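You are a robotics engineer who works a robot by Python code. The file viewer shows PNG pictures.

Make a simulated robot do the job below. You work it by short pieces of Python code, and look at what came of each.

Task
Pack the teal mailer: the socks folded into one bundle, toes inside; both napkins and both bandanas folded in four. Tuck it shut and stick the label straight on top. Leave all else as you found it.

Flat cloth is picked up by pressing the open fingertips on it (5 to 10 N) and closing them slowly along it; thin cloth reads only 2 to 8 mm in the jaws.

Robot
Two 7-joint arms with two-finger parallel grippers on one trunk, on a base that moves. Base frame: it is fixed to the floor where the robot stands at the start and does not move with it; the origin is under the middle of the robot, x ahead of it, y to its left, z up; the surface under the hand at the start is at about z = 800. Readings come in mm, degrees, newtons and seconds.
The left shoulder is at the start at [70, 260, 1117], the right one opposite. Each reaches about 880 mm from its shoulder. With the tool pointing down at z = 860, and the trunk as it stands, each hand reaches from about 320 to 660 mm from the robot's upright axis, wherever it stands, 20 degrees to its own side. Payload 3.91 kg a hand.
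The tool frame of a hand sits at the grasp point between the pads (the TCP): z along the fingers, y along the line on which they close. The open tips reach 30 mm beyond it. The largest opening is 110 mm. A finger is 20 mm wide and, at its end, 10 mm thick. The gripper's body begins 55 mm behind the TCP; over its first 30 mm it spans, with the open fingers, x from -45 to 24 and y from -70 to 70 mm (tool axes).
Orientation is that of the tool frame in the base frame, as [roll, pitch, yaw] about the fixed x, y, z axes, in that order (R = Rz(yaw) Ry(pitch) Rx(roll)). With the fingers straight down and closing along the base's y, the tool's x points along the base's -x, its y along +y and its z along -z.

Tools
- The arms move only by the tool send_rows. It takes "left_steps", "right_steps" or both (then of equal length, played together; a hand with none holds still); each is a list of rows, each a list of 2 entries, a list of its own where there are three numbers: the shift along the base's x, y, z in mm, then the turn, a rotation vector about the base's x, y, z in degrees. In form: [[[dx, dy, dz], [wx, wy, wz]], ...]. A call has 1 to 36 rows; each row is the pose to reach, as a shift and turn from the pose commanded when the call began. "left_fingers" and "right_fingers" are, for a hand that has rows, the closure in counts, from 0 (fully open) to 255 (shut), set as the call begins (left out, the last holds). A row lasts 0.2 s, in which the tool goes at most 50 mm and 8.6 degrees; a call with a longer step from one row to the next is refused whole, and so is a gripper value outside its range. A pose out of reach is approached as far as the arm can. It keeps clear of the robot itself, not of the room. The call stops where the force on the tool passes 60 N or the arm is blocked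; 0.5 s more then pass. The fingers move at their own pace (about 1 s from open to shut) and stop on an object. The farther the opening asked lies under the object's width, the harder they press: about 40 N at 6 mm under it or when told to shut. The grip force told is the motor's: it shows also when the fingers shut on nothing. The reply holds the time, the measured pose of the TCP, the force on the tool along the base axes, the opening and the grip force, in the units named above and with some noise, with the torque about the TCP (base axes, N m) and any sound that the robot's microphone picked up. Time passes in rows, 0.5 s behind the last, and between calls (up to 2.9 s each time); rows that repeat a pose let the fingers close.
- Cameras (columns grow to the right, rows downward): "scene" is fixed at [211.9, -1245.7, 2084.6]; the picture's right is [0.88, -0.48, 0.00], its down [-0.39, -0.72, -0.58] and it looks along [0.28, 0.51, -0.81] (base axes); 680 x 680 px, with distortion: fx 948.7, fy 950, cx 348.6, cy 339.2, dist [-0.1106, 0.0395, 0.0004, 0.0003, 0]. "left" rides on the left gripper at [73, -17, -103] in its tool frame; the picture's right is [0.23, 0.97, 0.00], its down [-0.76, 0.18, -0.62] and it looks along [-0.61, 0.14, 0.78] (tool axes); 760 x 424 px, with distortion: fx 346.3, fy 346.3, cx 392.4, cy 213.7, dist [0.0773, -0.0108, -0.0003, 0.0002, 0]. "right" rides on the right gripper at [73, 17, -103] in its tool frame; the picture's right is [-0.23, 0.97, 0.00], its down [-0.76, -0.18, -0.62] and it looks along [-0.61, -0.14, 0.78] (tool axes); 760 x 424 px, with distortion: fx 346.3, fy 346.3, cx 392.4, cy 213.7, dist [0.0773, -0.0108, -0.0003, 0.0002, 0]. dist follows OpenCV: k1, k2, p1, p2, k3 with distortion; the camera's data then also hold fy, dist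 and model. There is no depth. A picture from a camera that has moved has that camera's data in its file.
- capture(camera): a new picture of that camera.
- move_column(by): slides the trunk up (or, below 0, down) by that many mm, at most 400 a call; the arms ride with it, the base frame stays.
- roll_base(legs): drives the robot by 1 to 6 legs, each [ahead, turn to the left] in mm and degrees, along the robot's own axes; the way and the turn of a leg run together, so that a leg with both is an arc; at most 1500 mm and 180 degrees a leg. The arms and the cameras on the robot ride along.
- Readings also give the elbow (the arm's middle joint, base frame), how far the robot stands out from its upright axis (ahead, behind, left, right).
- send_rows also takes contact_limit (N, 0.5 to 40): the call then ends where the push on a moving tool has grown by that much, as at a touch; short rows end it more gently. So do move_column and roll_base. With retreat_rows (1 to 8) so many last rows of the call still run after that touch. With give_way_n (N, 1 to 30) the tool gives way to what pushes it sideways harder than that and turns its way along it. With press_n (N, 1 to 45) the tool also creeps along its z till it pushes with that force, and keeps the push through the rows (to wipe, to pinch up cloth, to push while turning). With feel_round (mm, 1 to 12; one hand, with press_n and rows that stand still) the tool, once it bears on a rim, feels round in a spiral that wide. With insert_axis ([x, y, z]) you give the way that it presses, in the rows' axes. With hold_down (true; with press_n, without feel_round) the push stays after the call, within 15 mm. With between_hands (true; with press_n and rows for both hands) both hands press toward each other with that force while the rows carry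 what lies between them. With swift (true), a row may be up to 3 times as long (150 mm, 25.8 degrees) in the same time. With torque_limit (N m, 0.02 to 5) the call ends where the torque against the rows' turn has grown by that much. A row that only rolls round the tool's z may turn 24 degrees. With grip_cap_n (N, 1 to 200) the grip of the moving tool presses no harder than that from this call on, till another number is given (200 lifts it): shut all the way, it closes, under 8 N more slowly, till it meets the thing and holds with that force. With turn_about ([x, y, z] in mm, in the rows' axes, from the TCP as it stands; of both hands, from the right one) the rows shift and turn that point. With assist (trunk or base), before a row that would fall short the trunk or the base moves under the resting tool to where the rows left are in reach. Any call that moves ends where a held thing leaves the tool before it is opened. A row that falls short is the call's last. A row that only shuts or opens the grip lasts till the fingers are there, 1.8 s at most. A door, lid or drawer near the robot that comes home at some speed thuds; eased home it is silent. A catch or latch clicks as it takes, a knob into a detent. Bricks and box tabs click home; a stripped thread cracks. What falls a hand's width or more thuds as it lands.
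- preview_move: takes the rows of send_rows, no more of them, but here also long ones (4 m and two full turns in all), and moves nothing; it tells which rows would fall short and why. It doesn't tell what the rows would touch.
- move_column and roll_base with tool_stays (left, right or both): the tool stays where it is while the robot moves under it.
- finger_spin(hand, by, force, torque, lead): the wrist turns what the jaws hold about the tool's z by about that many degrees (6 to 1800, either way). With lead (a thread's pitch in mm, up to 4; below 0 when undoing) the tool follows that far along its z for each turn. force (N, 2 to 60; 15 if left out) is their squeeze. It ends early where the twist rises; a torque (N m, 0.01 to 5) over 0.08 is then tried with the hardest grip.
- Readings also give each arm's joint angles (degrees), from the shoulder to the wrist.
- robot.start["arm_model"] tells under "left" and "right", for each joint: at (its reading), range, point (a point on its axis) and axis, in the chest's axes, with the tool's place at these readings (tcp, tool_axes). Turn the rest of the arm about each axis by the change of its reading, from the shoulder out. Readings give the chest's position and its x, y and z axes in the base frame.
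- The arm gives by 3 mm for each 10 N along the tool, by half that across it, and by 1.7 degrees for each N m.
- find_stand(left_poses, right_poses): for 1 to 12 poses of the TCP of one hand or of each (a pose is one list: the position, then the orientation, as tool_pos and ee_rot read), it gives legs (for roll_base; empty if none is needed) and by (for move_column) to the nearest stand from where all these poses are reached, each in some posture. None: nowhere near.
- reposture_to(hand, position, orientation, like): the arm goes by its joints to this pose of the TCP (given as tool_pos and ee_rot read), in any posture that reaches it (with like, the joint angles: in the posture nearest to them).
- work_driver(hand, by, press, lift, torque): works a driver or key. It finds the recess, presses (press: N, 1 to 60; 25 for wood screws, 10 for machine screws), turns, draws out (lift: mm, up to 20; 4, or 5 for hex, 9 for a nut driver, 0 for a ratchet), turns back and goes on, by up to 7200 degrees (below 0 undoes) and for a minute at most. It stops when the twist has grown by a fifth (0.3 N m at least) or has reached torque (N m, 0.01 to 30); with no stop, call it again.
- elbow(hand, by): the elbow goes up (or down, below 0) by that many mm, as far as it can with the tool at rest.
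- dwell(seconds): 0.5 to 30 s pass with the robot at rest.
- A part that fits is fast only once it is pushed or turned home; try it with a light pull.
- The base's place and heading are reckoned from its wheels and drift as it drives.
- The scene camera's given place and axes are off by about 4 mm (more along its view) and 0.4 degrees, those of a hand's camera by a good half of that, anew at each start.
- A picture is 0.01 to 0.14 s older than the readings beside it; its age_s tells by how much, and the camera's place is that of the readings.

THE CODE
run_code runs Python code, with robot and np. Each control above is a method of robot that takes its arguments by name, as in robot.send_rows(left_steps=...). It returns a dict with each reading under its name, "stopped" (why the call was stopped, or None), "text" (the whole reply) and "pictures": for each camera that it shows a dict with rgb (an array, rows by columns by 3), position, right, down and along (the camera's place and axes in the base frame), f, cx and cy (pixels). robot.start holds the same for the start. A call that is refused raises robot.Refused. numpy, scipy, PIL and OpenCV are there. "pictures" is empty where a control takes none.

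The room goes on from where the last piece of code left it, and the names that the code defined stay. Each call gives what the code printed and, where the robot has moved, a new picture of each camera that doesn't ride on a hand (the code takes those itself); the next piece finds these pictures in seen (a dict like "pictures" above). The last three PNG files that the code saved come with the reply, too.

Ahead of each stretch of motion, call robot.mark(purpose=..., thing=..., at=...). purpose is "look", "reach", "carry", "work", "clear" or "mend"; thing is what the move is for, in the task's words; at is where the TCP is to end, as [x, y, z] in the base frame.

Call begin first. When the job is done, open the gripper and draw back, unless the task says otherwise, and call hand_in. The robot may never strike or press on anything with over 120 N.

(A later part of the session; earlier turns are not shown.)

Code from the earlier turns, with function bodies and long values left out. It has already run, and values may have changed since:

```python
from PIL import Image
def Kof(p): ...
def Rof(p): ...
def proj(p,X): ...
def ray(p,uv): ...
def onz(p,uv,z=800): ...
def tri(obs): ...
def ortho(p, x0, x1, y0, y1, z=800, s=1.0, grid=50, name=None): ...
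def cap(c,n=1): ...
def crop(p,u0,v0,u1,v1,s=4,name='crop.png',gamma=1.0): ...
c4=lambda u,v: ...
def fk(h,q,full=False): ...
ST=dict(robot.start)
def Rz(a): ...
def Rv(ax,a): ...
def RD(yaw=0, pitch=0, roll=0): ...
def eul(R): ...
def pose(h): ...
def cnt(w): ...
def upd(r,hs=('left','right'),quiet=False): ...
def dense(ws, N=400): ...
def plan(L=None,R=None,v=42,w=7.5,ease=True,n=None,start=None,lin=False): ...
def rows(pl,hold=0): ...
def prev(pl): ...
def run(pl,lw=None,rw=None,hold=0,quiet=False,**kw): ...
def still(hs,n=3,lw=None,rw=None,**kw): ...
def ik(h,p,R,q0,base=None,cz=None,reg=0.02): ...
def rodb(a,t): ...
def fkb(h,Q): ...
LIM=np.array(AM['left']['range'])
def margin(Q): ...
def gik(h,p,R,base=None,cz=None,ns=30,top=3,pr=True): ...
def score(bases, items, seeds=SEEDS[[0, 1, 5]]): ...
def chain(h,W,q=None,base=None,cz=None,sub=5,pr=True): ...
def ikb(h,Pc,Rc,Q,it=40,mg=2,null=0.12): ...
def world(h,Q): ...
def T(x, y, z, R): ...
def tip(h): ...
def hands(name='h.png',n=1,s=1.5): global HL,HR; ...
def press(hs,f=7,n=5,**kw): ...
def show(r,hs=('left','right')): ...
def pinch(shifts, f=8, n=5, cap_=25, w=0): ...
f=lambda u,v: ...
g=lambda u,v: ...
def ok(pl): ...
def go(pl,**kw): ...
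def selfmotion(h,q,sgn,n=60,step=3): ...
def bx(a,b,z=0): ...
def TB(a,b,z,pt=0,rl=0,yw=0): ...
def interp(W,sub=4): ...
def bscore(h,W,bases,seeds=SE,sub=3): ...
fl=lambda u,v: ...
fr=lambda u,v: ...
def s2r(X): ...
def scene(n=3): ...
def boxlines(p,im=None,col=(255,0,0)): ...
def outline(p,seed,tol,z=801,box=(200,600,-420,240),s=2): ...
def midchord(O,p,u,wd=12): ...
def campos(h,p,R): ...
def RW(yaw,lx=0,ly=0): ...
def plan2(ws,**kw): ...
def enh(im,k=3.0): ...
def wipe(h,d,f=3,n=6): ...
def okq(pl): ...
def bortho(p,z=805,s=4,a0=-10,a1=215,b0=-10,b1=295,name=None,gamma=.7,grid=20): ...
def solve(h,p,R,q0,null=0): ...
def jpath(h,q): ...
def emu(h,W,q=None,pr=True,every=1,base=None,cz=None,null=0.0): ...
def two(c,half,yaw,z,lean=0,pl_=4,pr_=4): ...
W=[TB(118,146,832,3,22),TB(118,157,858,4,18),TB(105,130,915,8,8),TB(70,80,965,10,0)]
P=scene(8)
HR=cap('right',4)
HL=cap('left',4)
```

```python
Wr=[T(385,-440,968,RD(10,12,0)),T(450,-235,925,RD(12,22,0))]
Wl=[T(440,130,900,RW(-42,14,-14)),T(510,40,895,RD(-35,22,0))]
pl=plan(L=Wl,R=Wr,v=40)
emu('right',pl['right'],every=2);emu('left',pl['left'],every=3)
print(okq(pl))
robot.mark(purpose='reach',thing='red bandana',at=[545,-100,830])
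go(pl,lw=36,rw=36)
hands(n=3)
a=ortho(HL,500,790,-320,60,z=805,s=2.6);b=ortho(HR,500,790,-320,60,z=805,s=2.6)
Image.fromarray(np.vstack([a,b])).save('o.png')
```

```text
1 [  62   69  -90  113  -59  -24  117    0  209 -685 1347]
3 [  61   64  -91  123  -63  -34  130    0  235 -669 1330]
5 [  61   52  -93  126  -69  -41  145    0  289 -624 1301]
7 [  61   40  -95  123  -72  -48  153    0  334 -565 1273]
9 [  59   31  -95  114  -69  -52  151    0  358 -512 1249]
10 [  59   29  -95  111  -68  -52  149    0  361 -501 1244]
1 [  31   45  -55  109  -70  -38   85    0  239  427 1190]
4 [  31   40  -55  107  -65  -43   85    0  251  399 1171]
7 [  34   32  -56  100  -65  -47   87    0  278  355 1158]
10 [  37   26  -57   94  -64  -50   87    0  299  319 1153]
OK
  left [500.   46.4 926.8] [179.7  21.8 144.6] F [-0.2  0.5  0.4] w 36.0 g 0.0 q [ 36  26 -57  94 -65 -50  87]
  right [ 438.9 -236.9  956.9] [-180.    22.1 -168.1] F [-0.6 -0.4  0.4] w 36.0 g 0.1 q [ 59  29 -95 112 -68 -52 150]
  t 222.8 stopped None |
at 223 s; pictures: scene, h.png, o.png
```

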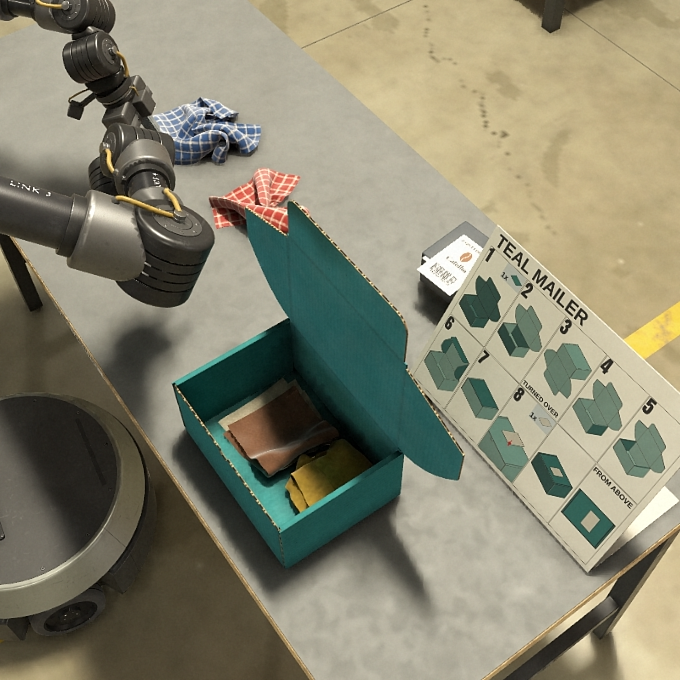

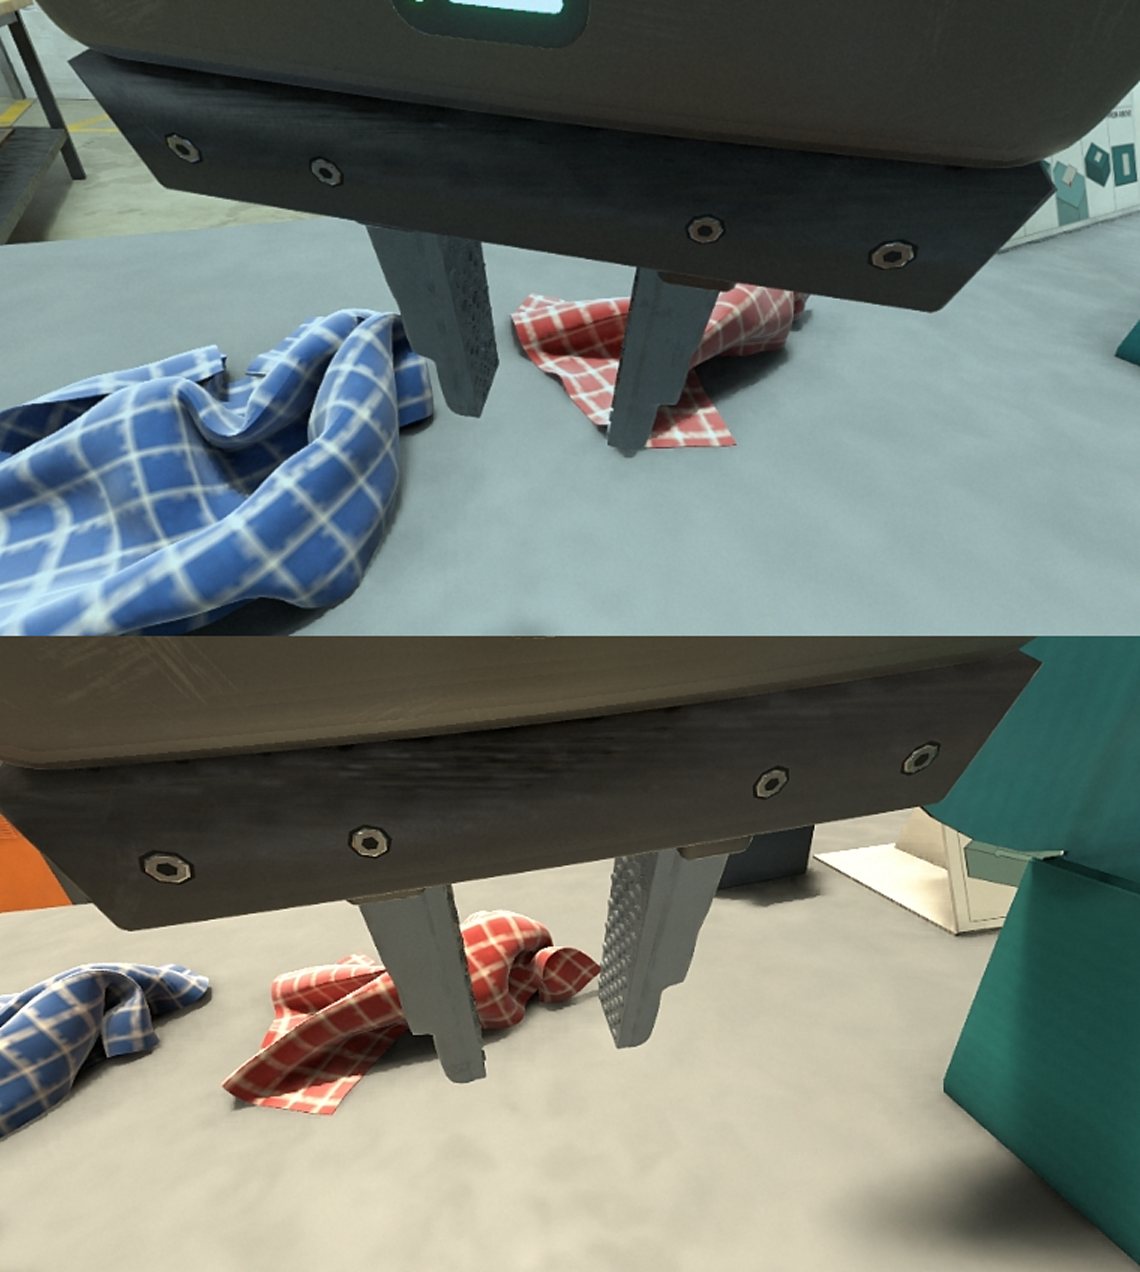

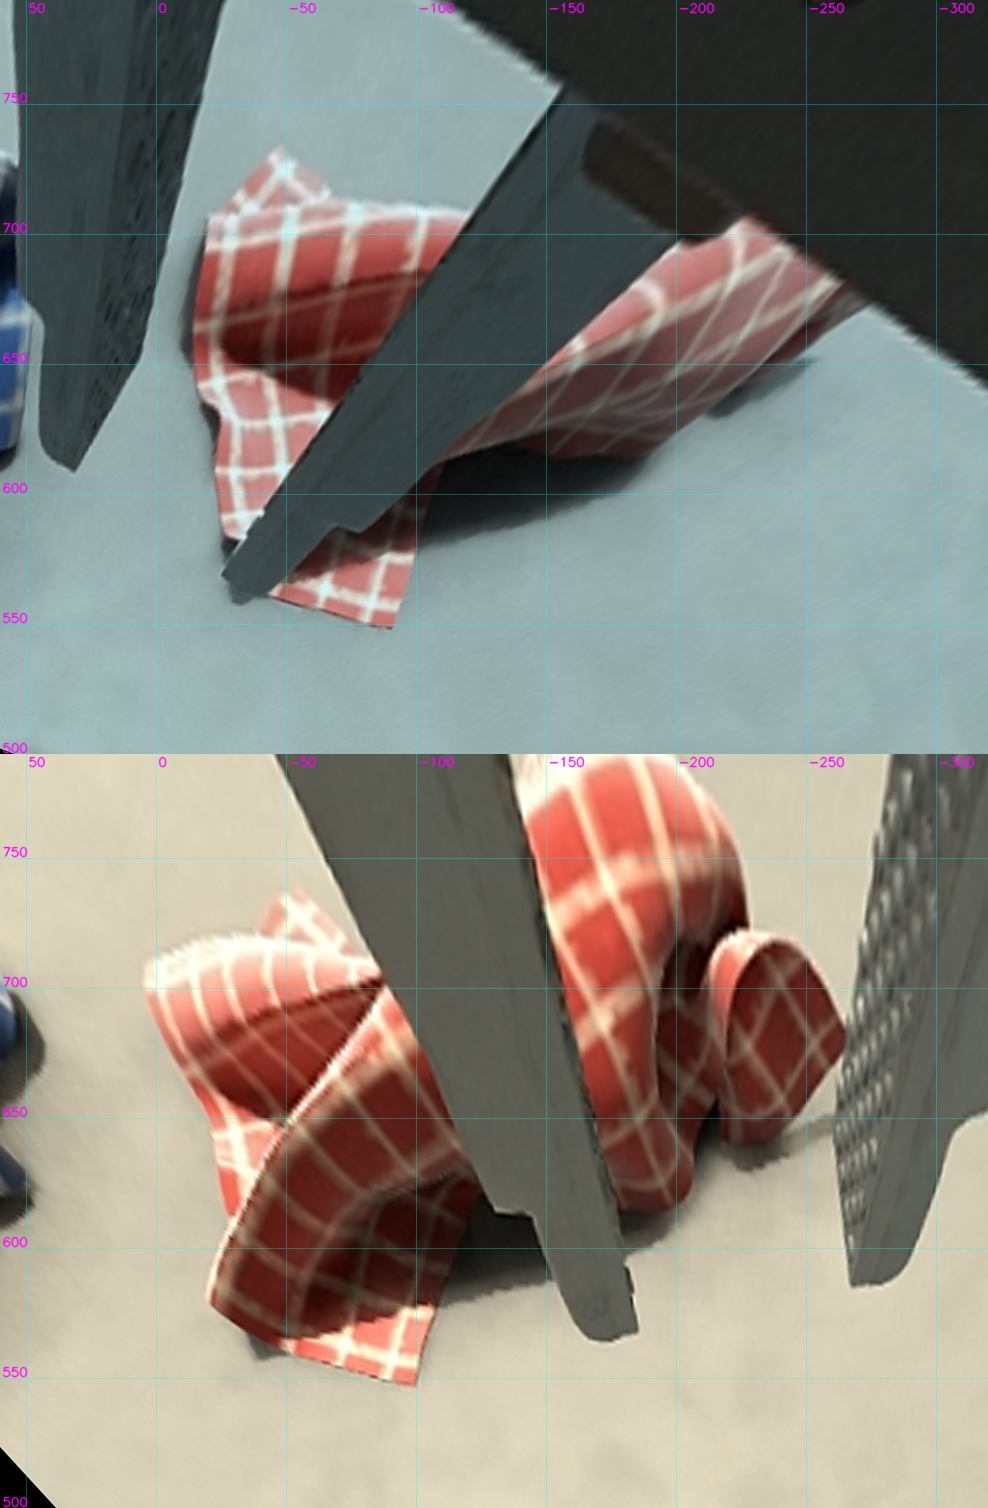

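```python
def up(p): return {'rgb':p['rgb'][::-1,::-1]}
HL=cap('left',8);HR=cap('right',8)
a=crop(up(HR),135,170,415,330,4.5,None,.8); b=crop(up(HL),320,170,600,330,4.5,None,.8)
Image.fromarray(np.vstack([a,b])).save('a.png')
P=scene(8); crop(P,200,160,310,240,11,'b.png',.9)
for k in ('L0','R0','L1','R1','L2','R2'):
    p=globals()[k]; print(k,p['position'],proj(p,np.array([[600,-80,810.]])))
```

```text
L0 [ 431.7  -41.9 1063.4] [[303.1 171. ]]
R0 [ 373.6 -458.3 1097.2] [[916.2 122.7]]
L1 [ 524.9  260.2 1338.4] [[  36.  -191.3]]
R1 [ 551.6 -158.9 1372.2] [[454.4 -26.3]]
L2 [ 497.   553.1 1020.5] [[-2669.2 -1071.6]]
R2 [ 395.   205.  1028.3] [[-539.7 -119.1]]
at 223 s; pictures: a.png, b.png
```

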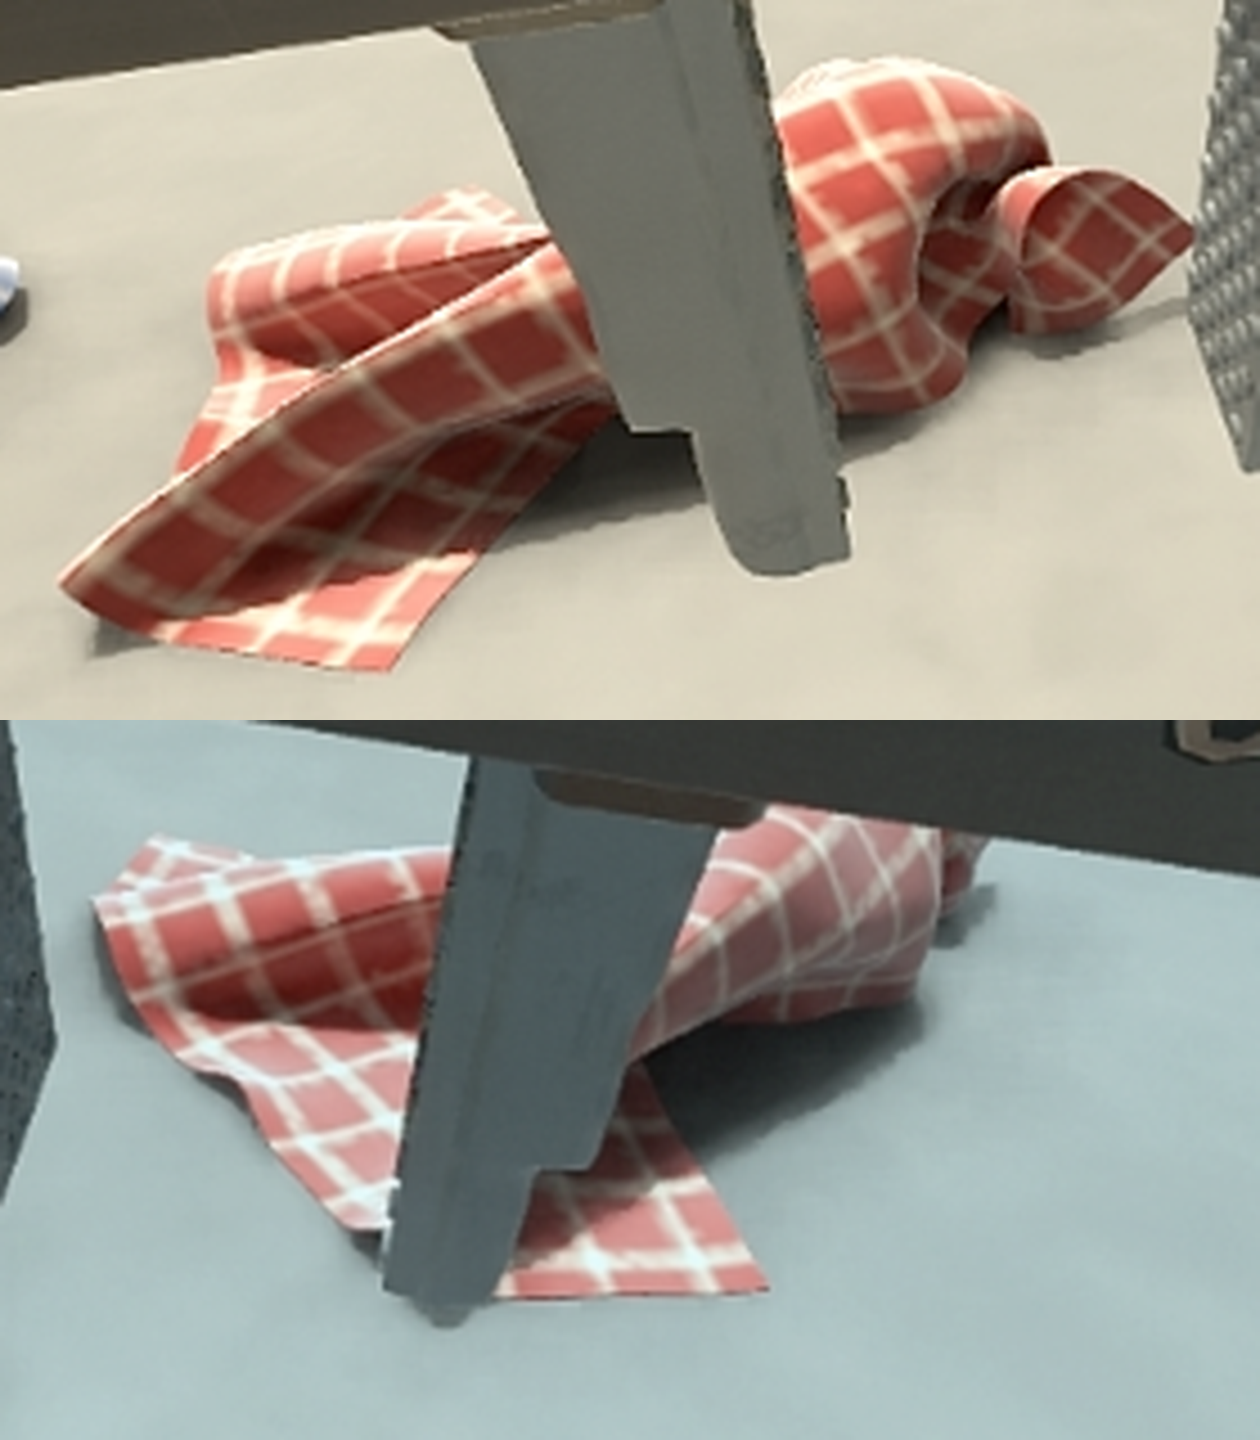

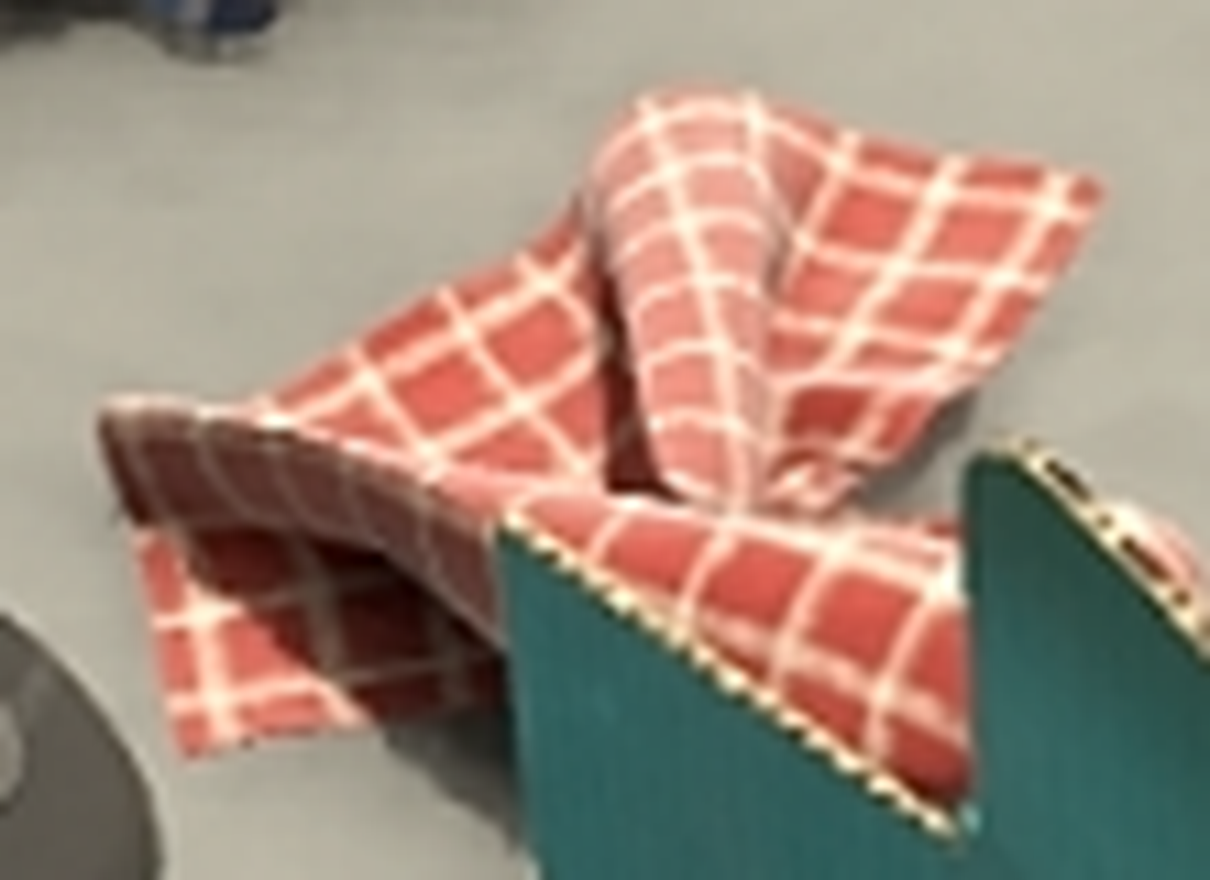

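```python
def cu(u0,v0,s,x,y): return np.array([759-(u0+x/s-.5),423-(v0+y/s-.5)])
def cs(u0,v0,s,x,y): return np.array([u0+x/s-.5,v0+y/s-.5])
r_=lambda x,y:cu(135,170,4.5,x,y); l_=lambda x,y:cu(320,170,4.5,x,y-720); s_=lambda x,y:cs(200,160,11,x,y)
print('A',tri([(HR,r_(392,672)),(HL,l_(771,1291)),(P,s_(186,757))]))
print('B',tri([(HR,r_(470,185)),(HL,l_(155,836)),(P,s_(1105,182))]))
print('tip',tri([(HR,r_(58,585)),(P,s_(98,415))]))
for a,b in (((95,560),(140,405)),((180,490),(205,412)),((270,420),(270,425)),((355,360),(335,445)),((430,315),(405,470)),((510,275),(490,490))):
    print('crest',tri([(HR,r_(*a)),(P,s_(*b))]))
for z in (801,820): print(z,onz(HR,[r_(392,672),r_(160,640),r_(480,550),r_(610,410),r_(1195,232)],z))
for yw,pt in ((-17,4),(-17,10),(0,8),(15,8)):
    W=[T(530,-120,850,RD(yw+5,pt+6)),T(568,-80,804,RD(yw,pt))]
    pl=plan(R=W); print(yw,pt,emu('right',pl['right'],pr=False)[-1].round())
```

```text
A (array([550.8, -96.2, 800.2]), [array([ 1.8, -0.7]), array([-1.3, -0.3]), array([0.9, 0.1])])
B (array([741.8, -50.5, 801.9]), [array([ 1.1, -0.8]), array([-0. ,  1.5]), array([0.3, 0.8])])
tip (array([561.3, -35.7, 820.5]), [array([0.4, 0.2]), array([0.1, 0.2])])
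crest (array([568.3, -38. , 820.4]), [array([1.4, 0.6]), array([0.2, 0.7])])
crest (array([574.1, -55.3, 831.4]), [array([1.5, 0.7]), array([0.3, 0.8])])
crest (array([579. , -74.4, 843.1]), [array([1.6, 0.9]), array([0.3, 0.8])])
crest (array([583.9, -92. , 852.3]), [array([1.4, 0.8]), array([0.2, 0.8])])
crest (array([ 590.5, -106.1,  856.9]), [array([0.9, 0.6]), array([0.1, 0.5])])
crest (array([ 599.9, -119.4,  859.2]), [array([1.2, 0.8]), array([0.2, 0.8])])
801 [[ 550.6  -98.   801. ]
 [ 564.3  -46.9  801. ]
 [ 583.  -104.7  801. ]
 [ 628.  -121.3  801. ]
 [ 687.6 -266.   801. ]]
820 [[ 532.  -110.3  820. ]
 [ 544.6  -63.5  820. ]
 [ 561.6 -116.3  820. ]
 [ 602.9 -131.6  820. ]
 [ 657.4 -264.   820. ]]
-17 4 [  49.  -18.  -42.   10.  -29.  -52.   81.    0.  352. -206. 1211.]
-17 10 [  53.  -21.  -75.    6.  -44.  -32.  114.    0.  349. -182. 1224.]
0 8 [  53.  -19.  -73.    7.  -45.  -30.   96.    0.  354. -192. 1224.]
15 8 [  54.  -19.  -81.    8.  -48.  -22.   88.    0.  355. -193. 1224.]
at 223 s; pictures: none, as the robot has not moved
```

```python
for cz in (1425,1340):
  for yw,lx,ly in ((-60,12,6),(-45,12,6),(-30,12,6)):
    W=[T(535,-110,880,RW(yw+20,lx+4,ly)),T(571,-52,850,RW(yw,lx,ly)),T(571,-52,809,RW(yw,lx,ly)),T(540,-90,840,RW(yw+5,lx,ly)),T(430,-190,840,RW(yw+35,5,5)),T(350,-230,840,RW(10,0,8))]
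    pl=plan(R=W); E=emu('right',pl['right'],pr=False,cz=cz); print(cz,yw,E[:,7].max().round(1),E[:,:7].min(0).round(),E[:,:7].max(0).round(), okq(pl) if cz==1425 else '')
print(LIM)
print(tri([(HR,r_(170,615)),(P,s_(165,520))]),tri([(HR,r_(330,470)),(P,s_(350,545))]))
```

```text
1425 -60 0.0 [ 40.  -8. -94.  36. -73. -52. 136.] [ 59.  29. -68. 110. -46. -39. 172.] OK
1425 -45 0.0 [ 49.  -8. -95.  35. -67. -51. 141.] [ 59.  29. -81. 108. -48. -31. 167.] OK
1425 -30 0.0 [ 49. -10. -96.  34. -67. -51. 141.] [ 59.  29. -84. 107. -49. -28. 155.] OK
1340 -60 30.1 [ 37.  -7. -92.  56. -84. -73. 159.] [ 69.  30. -35. 121. -61. -34. 172.] 
1340 -45 9.2 [ 46.  -5. -92.  54. -84. -55. 159.] [ 69.  30. -57. 120. -66. -34. 172.] 
1340 -30 1.1 [ 55.  -4. -94.  54. -84. -43. 160.] [ 70.  30. -84. 119. -64. -32. 172.] 
[[ -66.  170.]
 [ -23.  147.]
 [-147.  147.]
 [   2.  144.]
 [ -84.   84.]
 [-115.  115.]
 [-172.  172.]]
(array([565.7, -49.9, 806.2]), [array([0.2, 0.1]), array([0. , 0.1])]) (array([587.6, -79.1, 820. ]), [array([-2.3, -1.3]), array([-0.4, -1.2])])
at 223 s; pictures: scene
```

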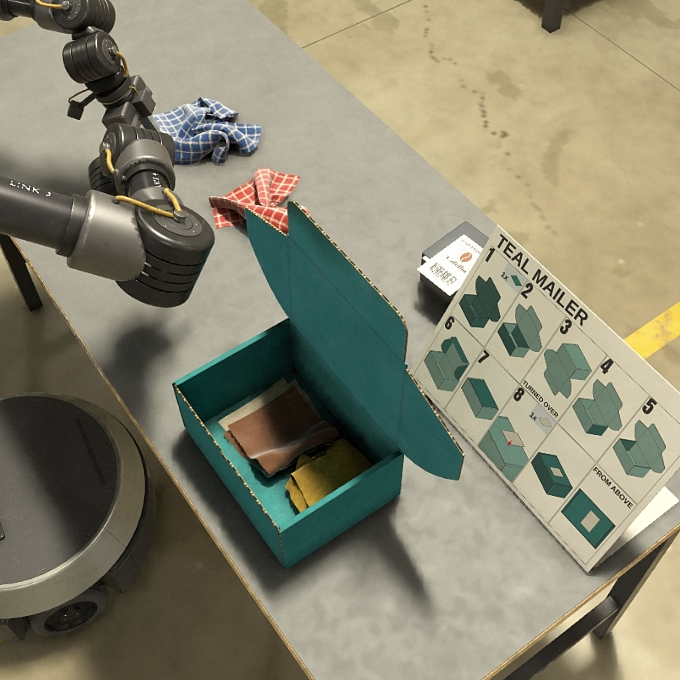

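```python
Wr=[T(530,-120,895,RW(-22,17,6)),T(571,-53,852,RW(-45,12,6))]
Wl=[T(490,110,895,RW(-45,14,-14)),T(480,170,890,RW(-58,12,-14))]
pl=plan(L=Wl,R=Wr,v=40)
robot.mark(purpose='reach',thing='red bandana',at=[566,-55,840])
go(pl)
hands(n=3)
for X in ([561.3,-35.7,820.5],[574.1,-55.3,831.4],[565.7,-49.9,806.2],[550.8,-96.2,800.2]): print(((np.array([759,423])-proj(HR,np.array([X]))[0])*1.5+[0,636]).round())
a=ortho(HR,520,790,-320,40,z=810,s=3,name='o.png')
```

```text
left [474.3 177.7 921.3] [177.1  18.5 121.9] F [0.1 0.2 0.4] w 36.0 g 0.0 q [ 34  43 -56  97 -63 -33  60]
  right [564.9 -55.7 882.2] [167.4   3.9 134.6] F [-0.1  0.2  0.3] w 36.0 g 0.0 q [ 48  -6 -63  43 -52 -47 151]
  t 225.1 stopped None | 
[ 570. 1143.]
[ 560. 1058.]
[ 588. 1114.]
[ 682. 1032.]
at 225 s; pictures: scene, h.png, o.png
```

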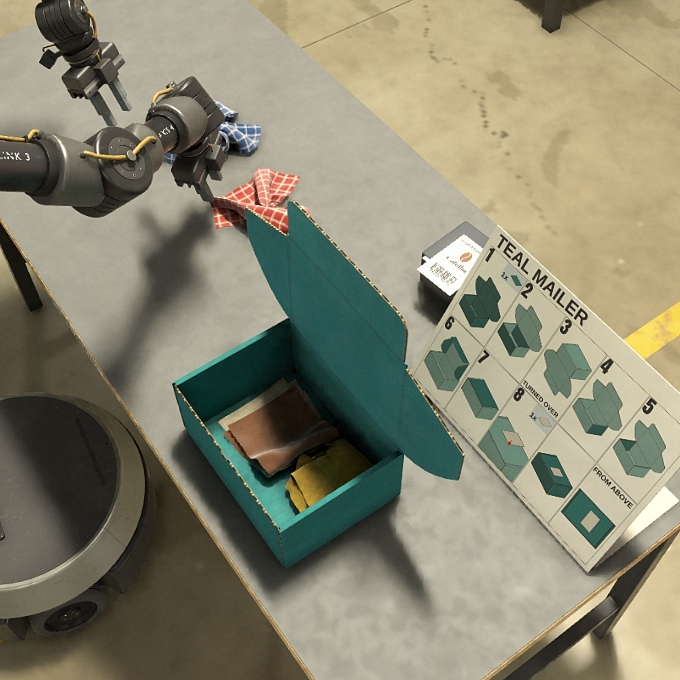

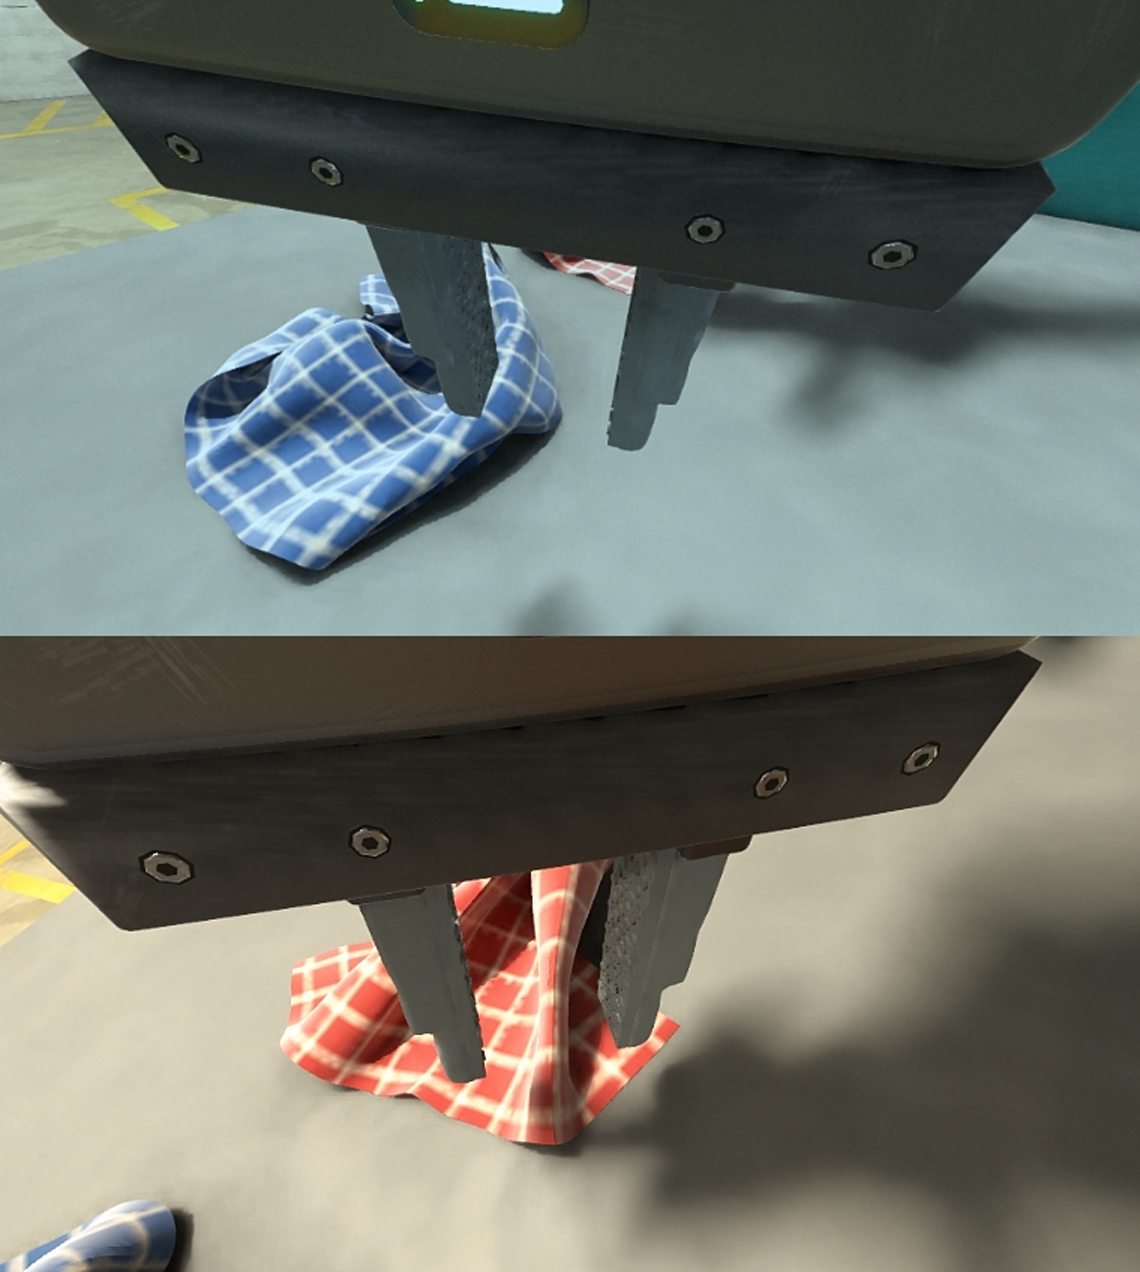

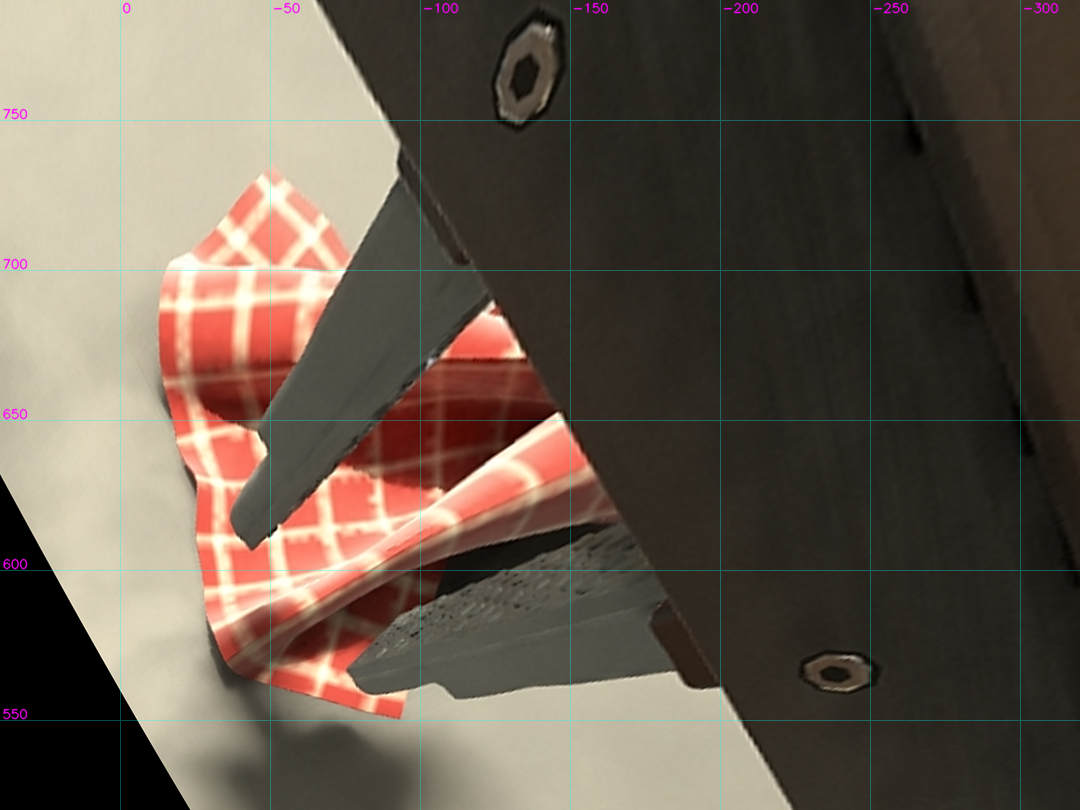

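```python
HR=cap('right',8)
crop(up(HR),270,140,480,360,6,'a.png',1.1)
```

```text
at 225 s; pictures: a.png
```

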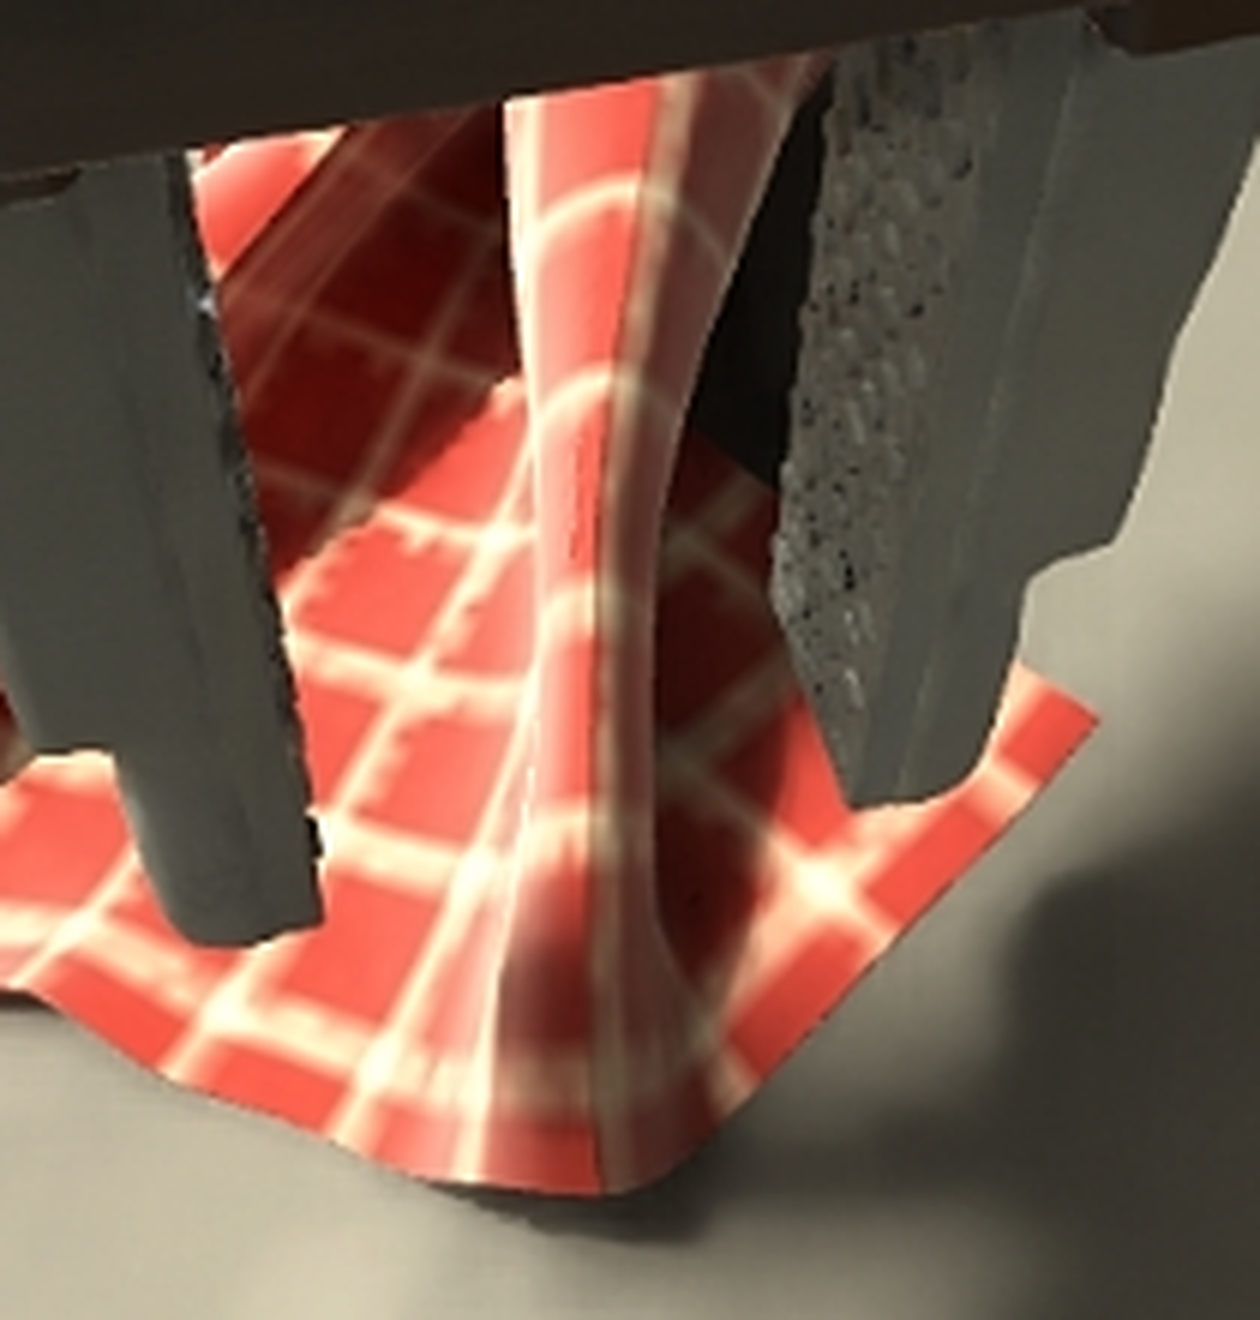

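```python
r2=lambda x,y:cu(270,140,6,x,y)
for a,b in (((610,1110),(125,408)),((605,825),(205,412)),((610,595),(270,425)),((625,370),(335,445)),((650,190),(405,470))):
    print('crest',tri([(HR,r2(*a)),(P,s_(*b))]))
print(onz(HR,[r2(1100,718),r2(880,945),r2(820,890),r2(690,760),r2(690,535),r2(720,1105),r2(370,1070),r2(225,1010),r2(420,680)],801))
```

```text
crest (array([566.1, -38.5, 823.6]), [array([-1.8, -0.9]), array([ 0.4, -0.3])])
crest (array([574.4, -55.7, 834.2]), [array([-1.5, -0.7]), array([ 0.3, -0.2])])
crest (array([580.8, -71. , 842.4]), [array([-2.2, -0.9]), array([ 0.5, -0.4])])
crest (array([586.6, -87.3, 850.3]), [array([-3.1, -1.3]), array([ 0.7, -0.6])])
crest (array([ 592.5, -102.7,  855.4]), [array([-2.3, -0.9]), array([ 0.5, -0.5])])
[[ 552.8  -98.2  801. ]
 [ 561.3  -68.1  801. ]
 [ 568.8  -70.6  801. ]
 [ 587.2  -77.4  801. ]
 [ 601.1 -101.4  801. ]
 [ 567.3  -48.5  801. ]
 [ 598.6  -36.3  801. ]
 [ 615.5  -34.5  801. ]
 [ 618.9  -73.5  801. ]]
at 225 s; pictures: none, as the robot has not moved
```

```python
Wr=[T(548,-66,846,RD(-27,10,4)),T(550,-72,815,RD(-17,10,0)),T(569,-78.5,806,RD(-17,9,0))]
pl=plan(R=Wr,v=22)
print(emu('right',pl['right'],pr=False)[-1].round())
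robot.mark(purpose='reach',thing='red bandana',at=Wr[-1][0].round().tolist())
go(pl,rw=30)
press(('right',),7,5)
HR=cap('right',3); crop(up(HR),200,120,560,400,3.4,'a.png',1.0)
```

```text
[  52.  -20.  -67.    7.  -41.  -38.  107.    0.  352. -190. 1223.]
  right [564.2 -77.4 837. ] [179.8   9.  162.8] F [-0.7  0.2  0.2] w 30.0 g 0.1 q [ 51 -18 -67  12 -43 -39 110]
  t 227.0 stopped None | 
  right [564.6 -77.1 831.8] [179.9   9.1 162.8] F [-1.3 -0.6  8.7] w 30.0 g 0.4 q [ 50 -18 -62  10 -38 -42 102]
  t 228.2 stopped None | 
   tips [array([569.1, -78.5, 800.6])]
at 228 s; pictures: scene, a.png
```

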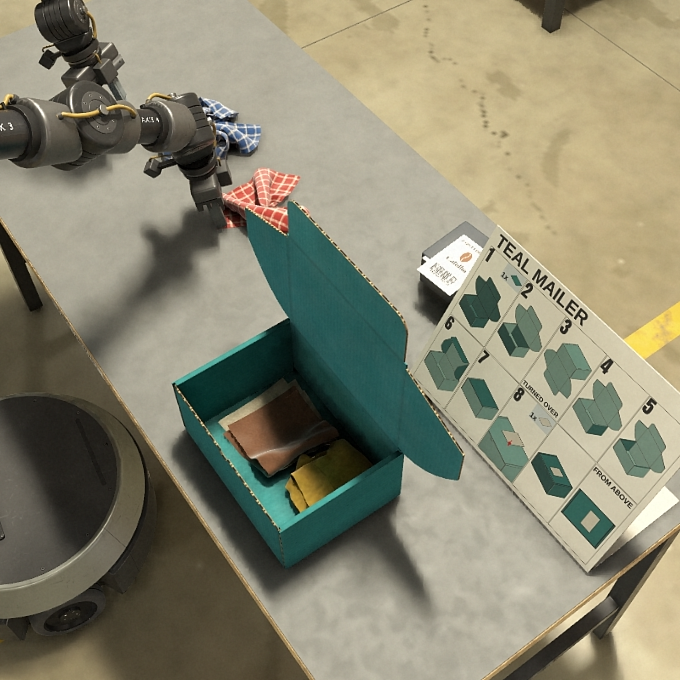

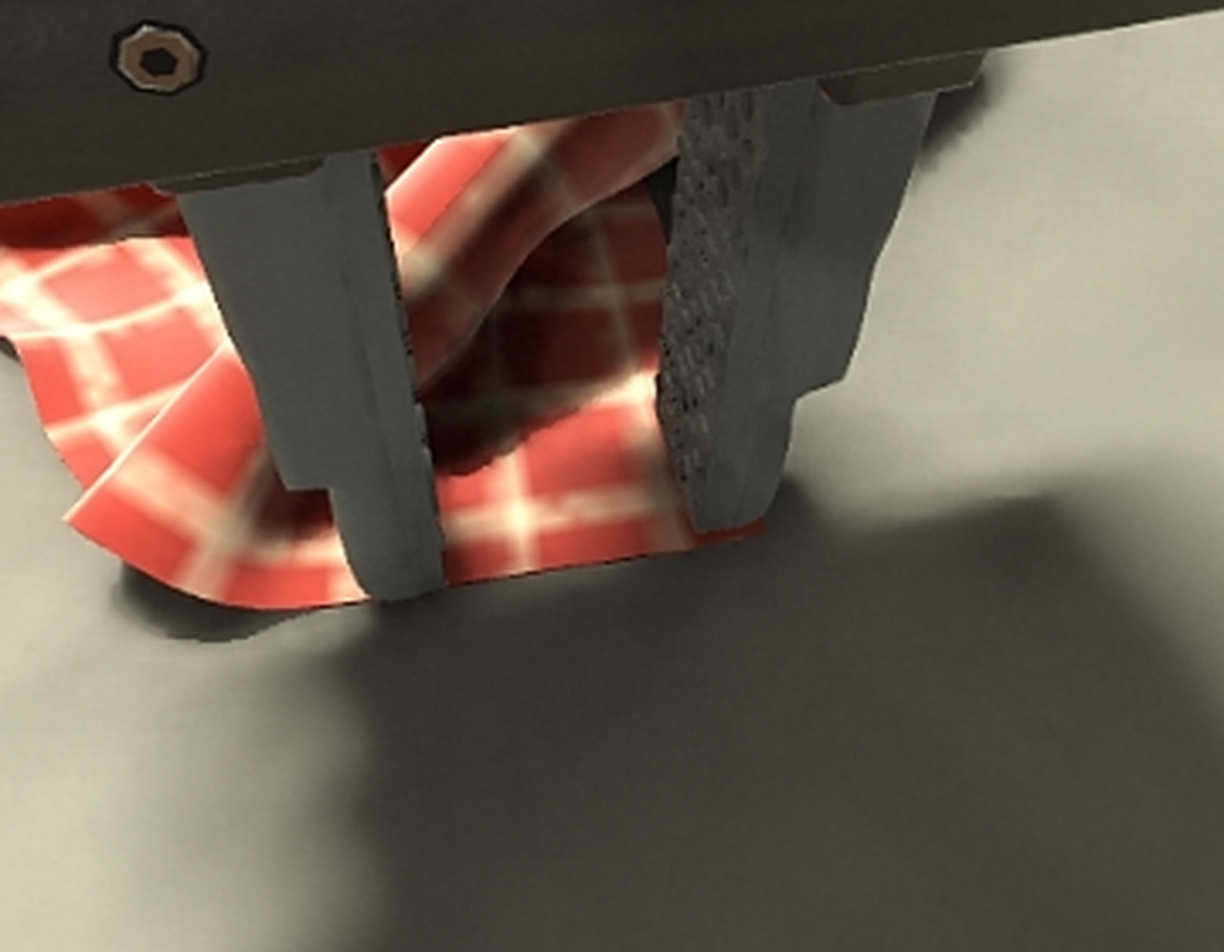

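```python
press(('right',),7,3,rw=0,grip_cap_n=25)
HR=cap('right',2); crop(up(HR),200,120,560,400,3,'a.png',1.0)
Wr=[T(548,-92,818,RD(-15,8,0)),T(450,-175,825,RD(-4,5,4)),T(350,-250,825,RD(8,3,6))]
Wl=[T(480,165,890,RW(-60,12,-14)),T(475,120,890,RW(-66,10,-14)),T(470,60,885,RW(-72,8,-14))]
pl=plan(L=Wl,R=Wr,v=30)
print(emu('right',pl['right'],pr=False)[-1].round(),ST['right_opening'] if 'right_opening' in ST else list(ST))
robot.mark(purpose='work',thing='red bandana',at=Wr[-1][0].round().tolist())
go(pl)
hands(n=3)
P=scene(5); ortho(P,280,720,-400,160,z=803,s=2.2,name='o.png')
```

```text
right [564.9 -76.2 832.1] [179.9   9.2 163. ] F [-1.   0.4  6.7] w 0.0 g 0.6 q [ 51 -18 -63  10 -38 -42 103]
  t 233.9 stopped None | 
   tips [array([569.5, -77.6, 800.9])]
[  40.   32.  -84.  100.  -64.  -43.  134.    0.  287. -515. 1169.] ['stopped', 'text', 'clock', 'left_tool_pos', 'left_ee_rot', 'left_contact_force', 'left_ft_torque', 'left_gripper_width', 'left_grip_force', 'left_joint angles', 'left_elbow', 'right_tool_pos', 'right_ee_rot', 'right_contact_force', 'right_ft_torque', 'right_gripper_width', 'right_grip_force', 'right_joint angles', 'right_elbow', 'trunk travel left (down, up)', 'robot x, y, heading', 'stands out', 'chest position', 'chest axes', 'pictures', 'arm_model', "left joints allow a turn about the tool's z of", "right joints allow a turn about the tool's z of", 'left_mean force', 'right_mean force', 'left hand out of reach, approached as far as the arm can']
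  left [465.9  67.  916.5] [176.8  15.6 107.2] F [0.  0.2 0.5] w 36.0 g 0.0 q [ 40  29 -62  93 -71 -38  59]
  right [ 348.1 -254.5  853. ] [ 174.    3. -172.] F [-0.1  0.2  0.2] w 0.0 g 0.1 q [ 35  31 -75 100 -68 -45 131]
  t 236.6 stopped None |
at 237 s; pictures: scene, a.png, h.png, o.png
```

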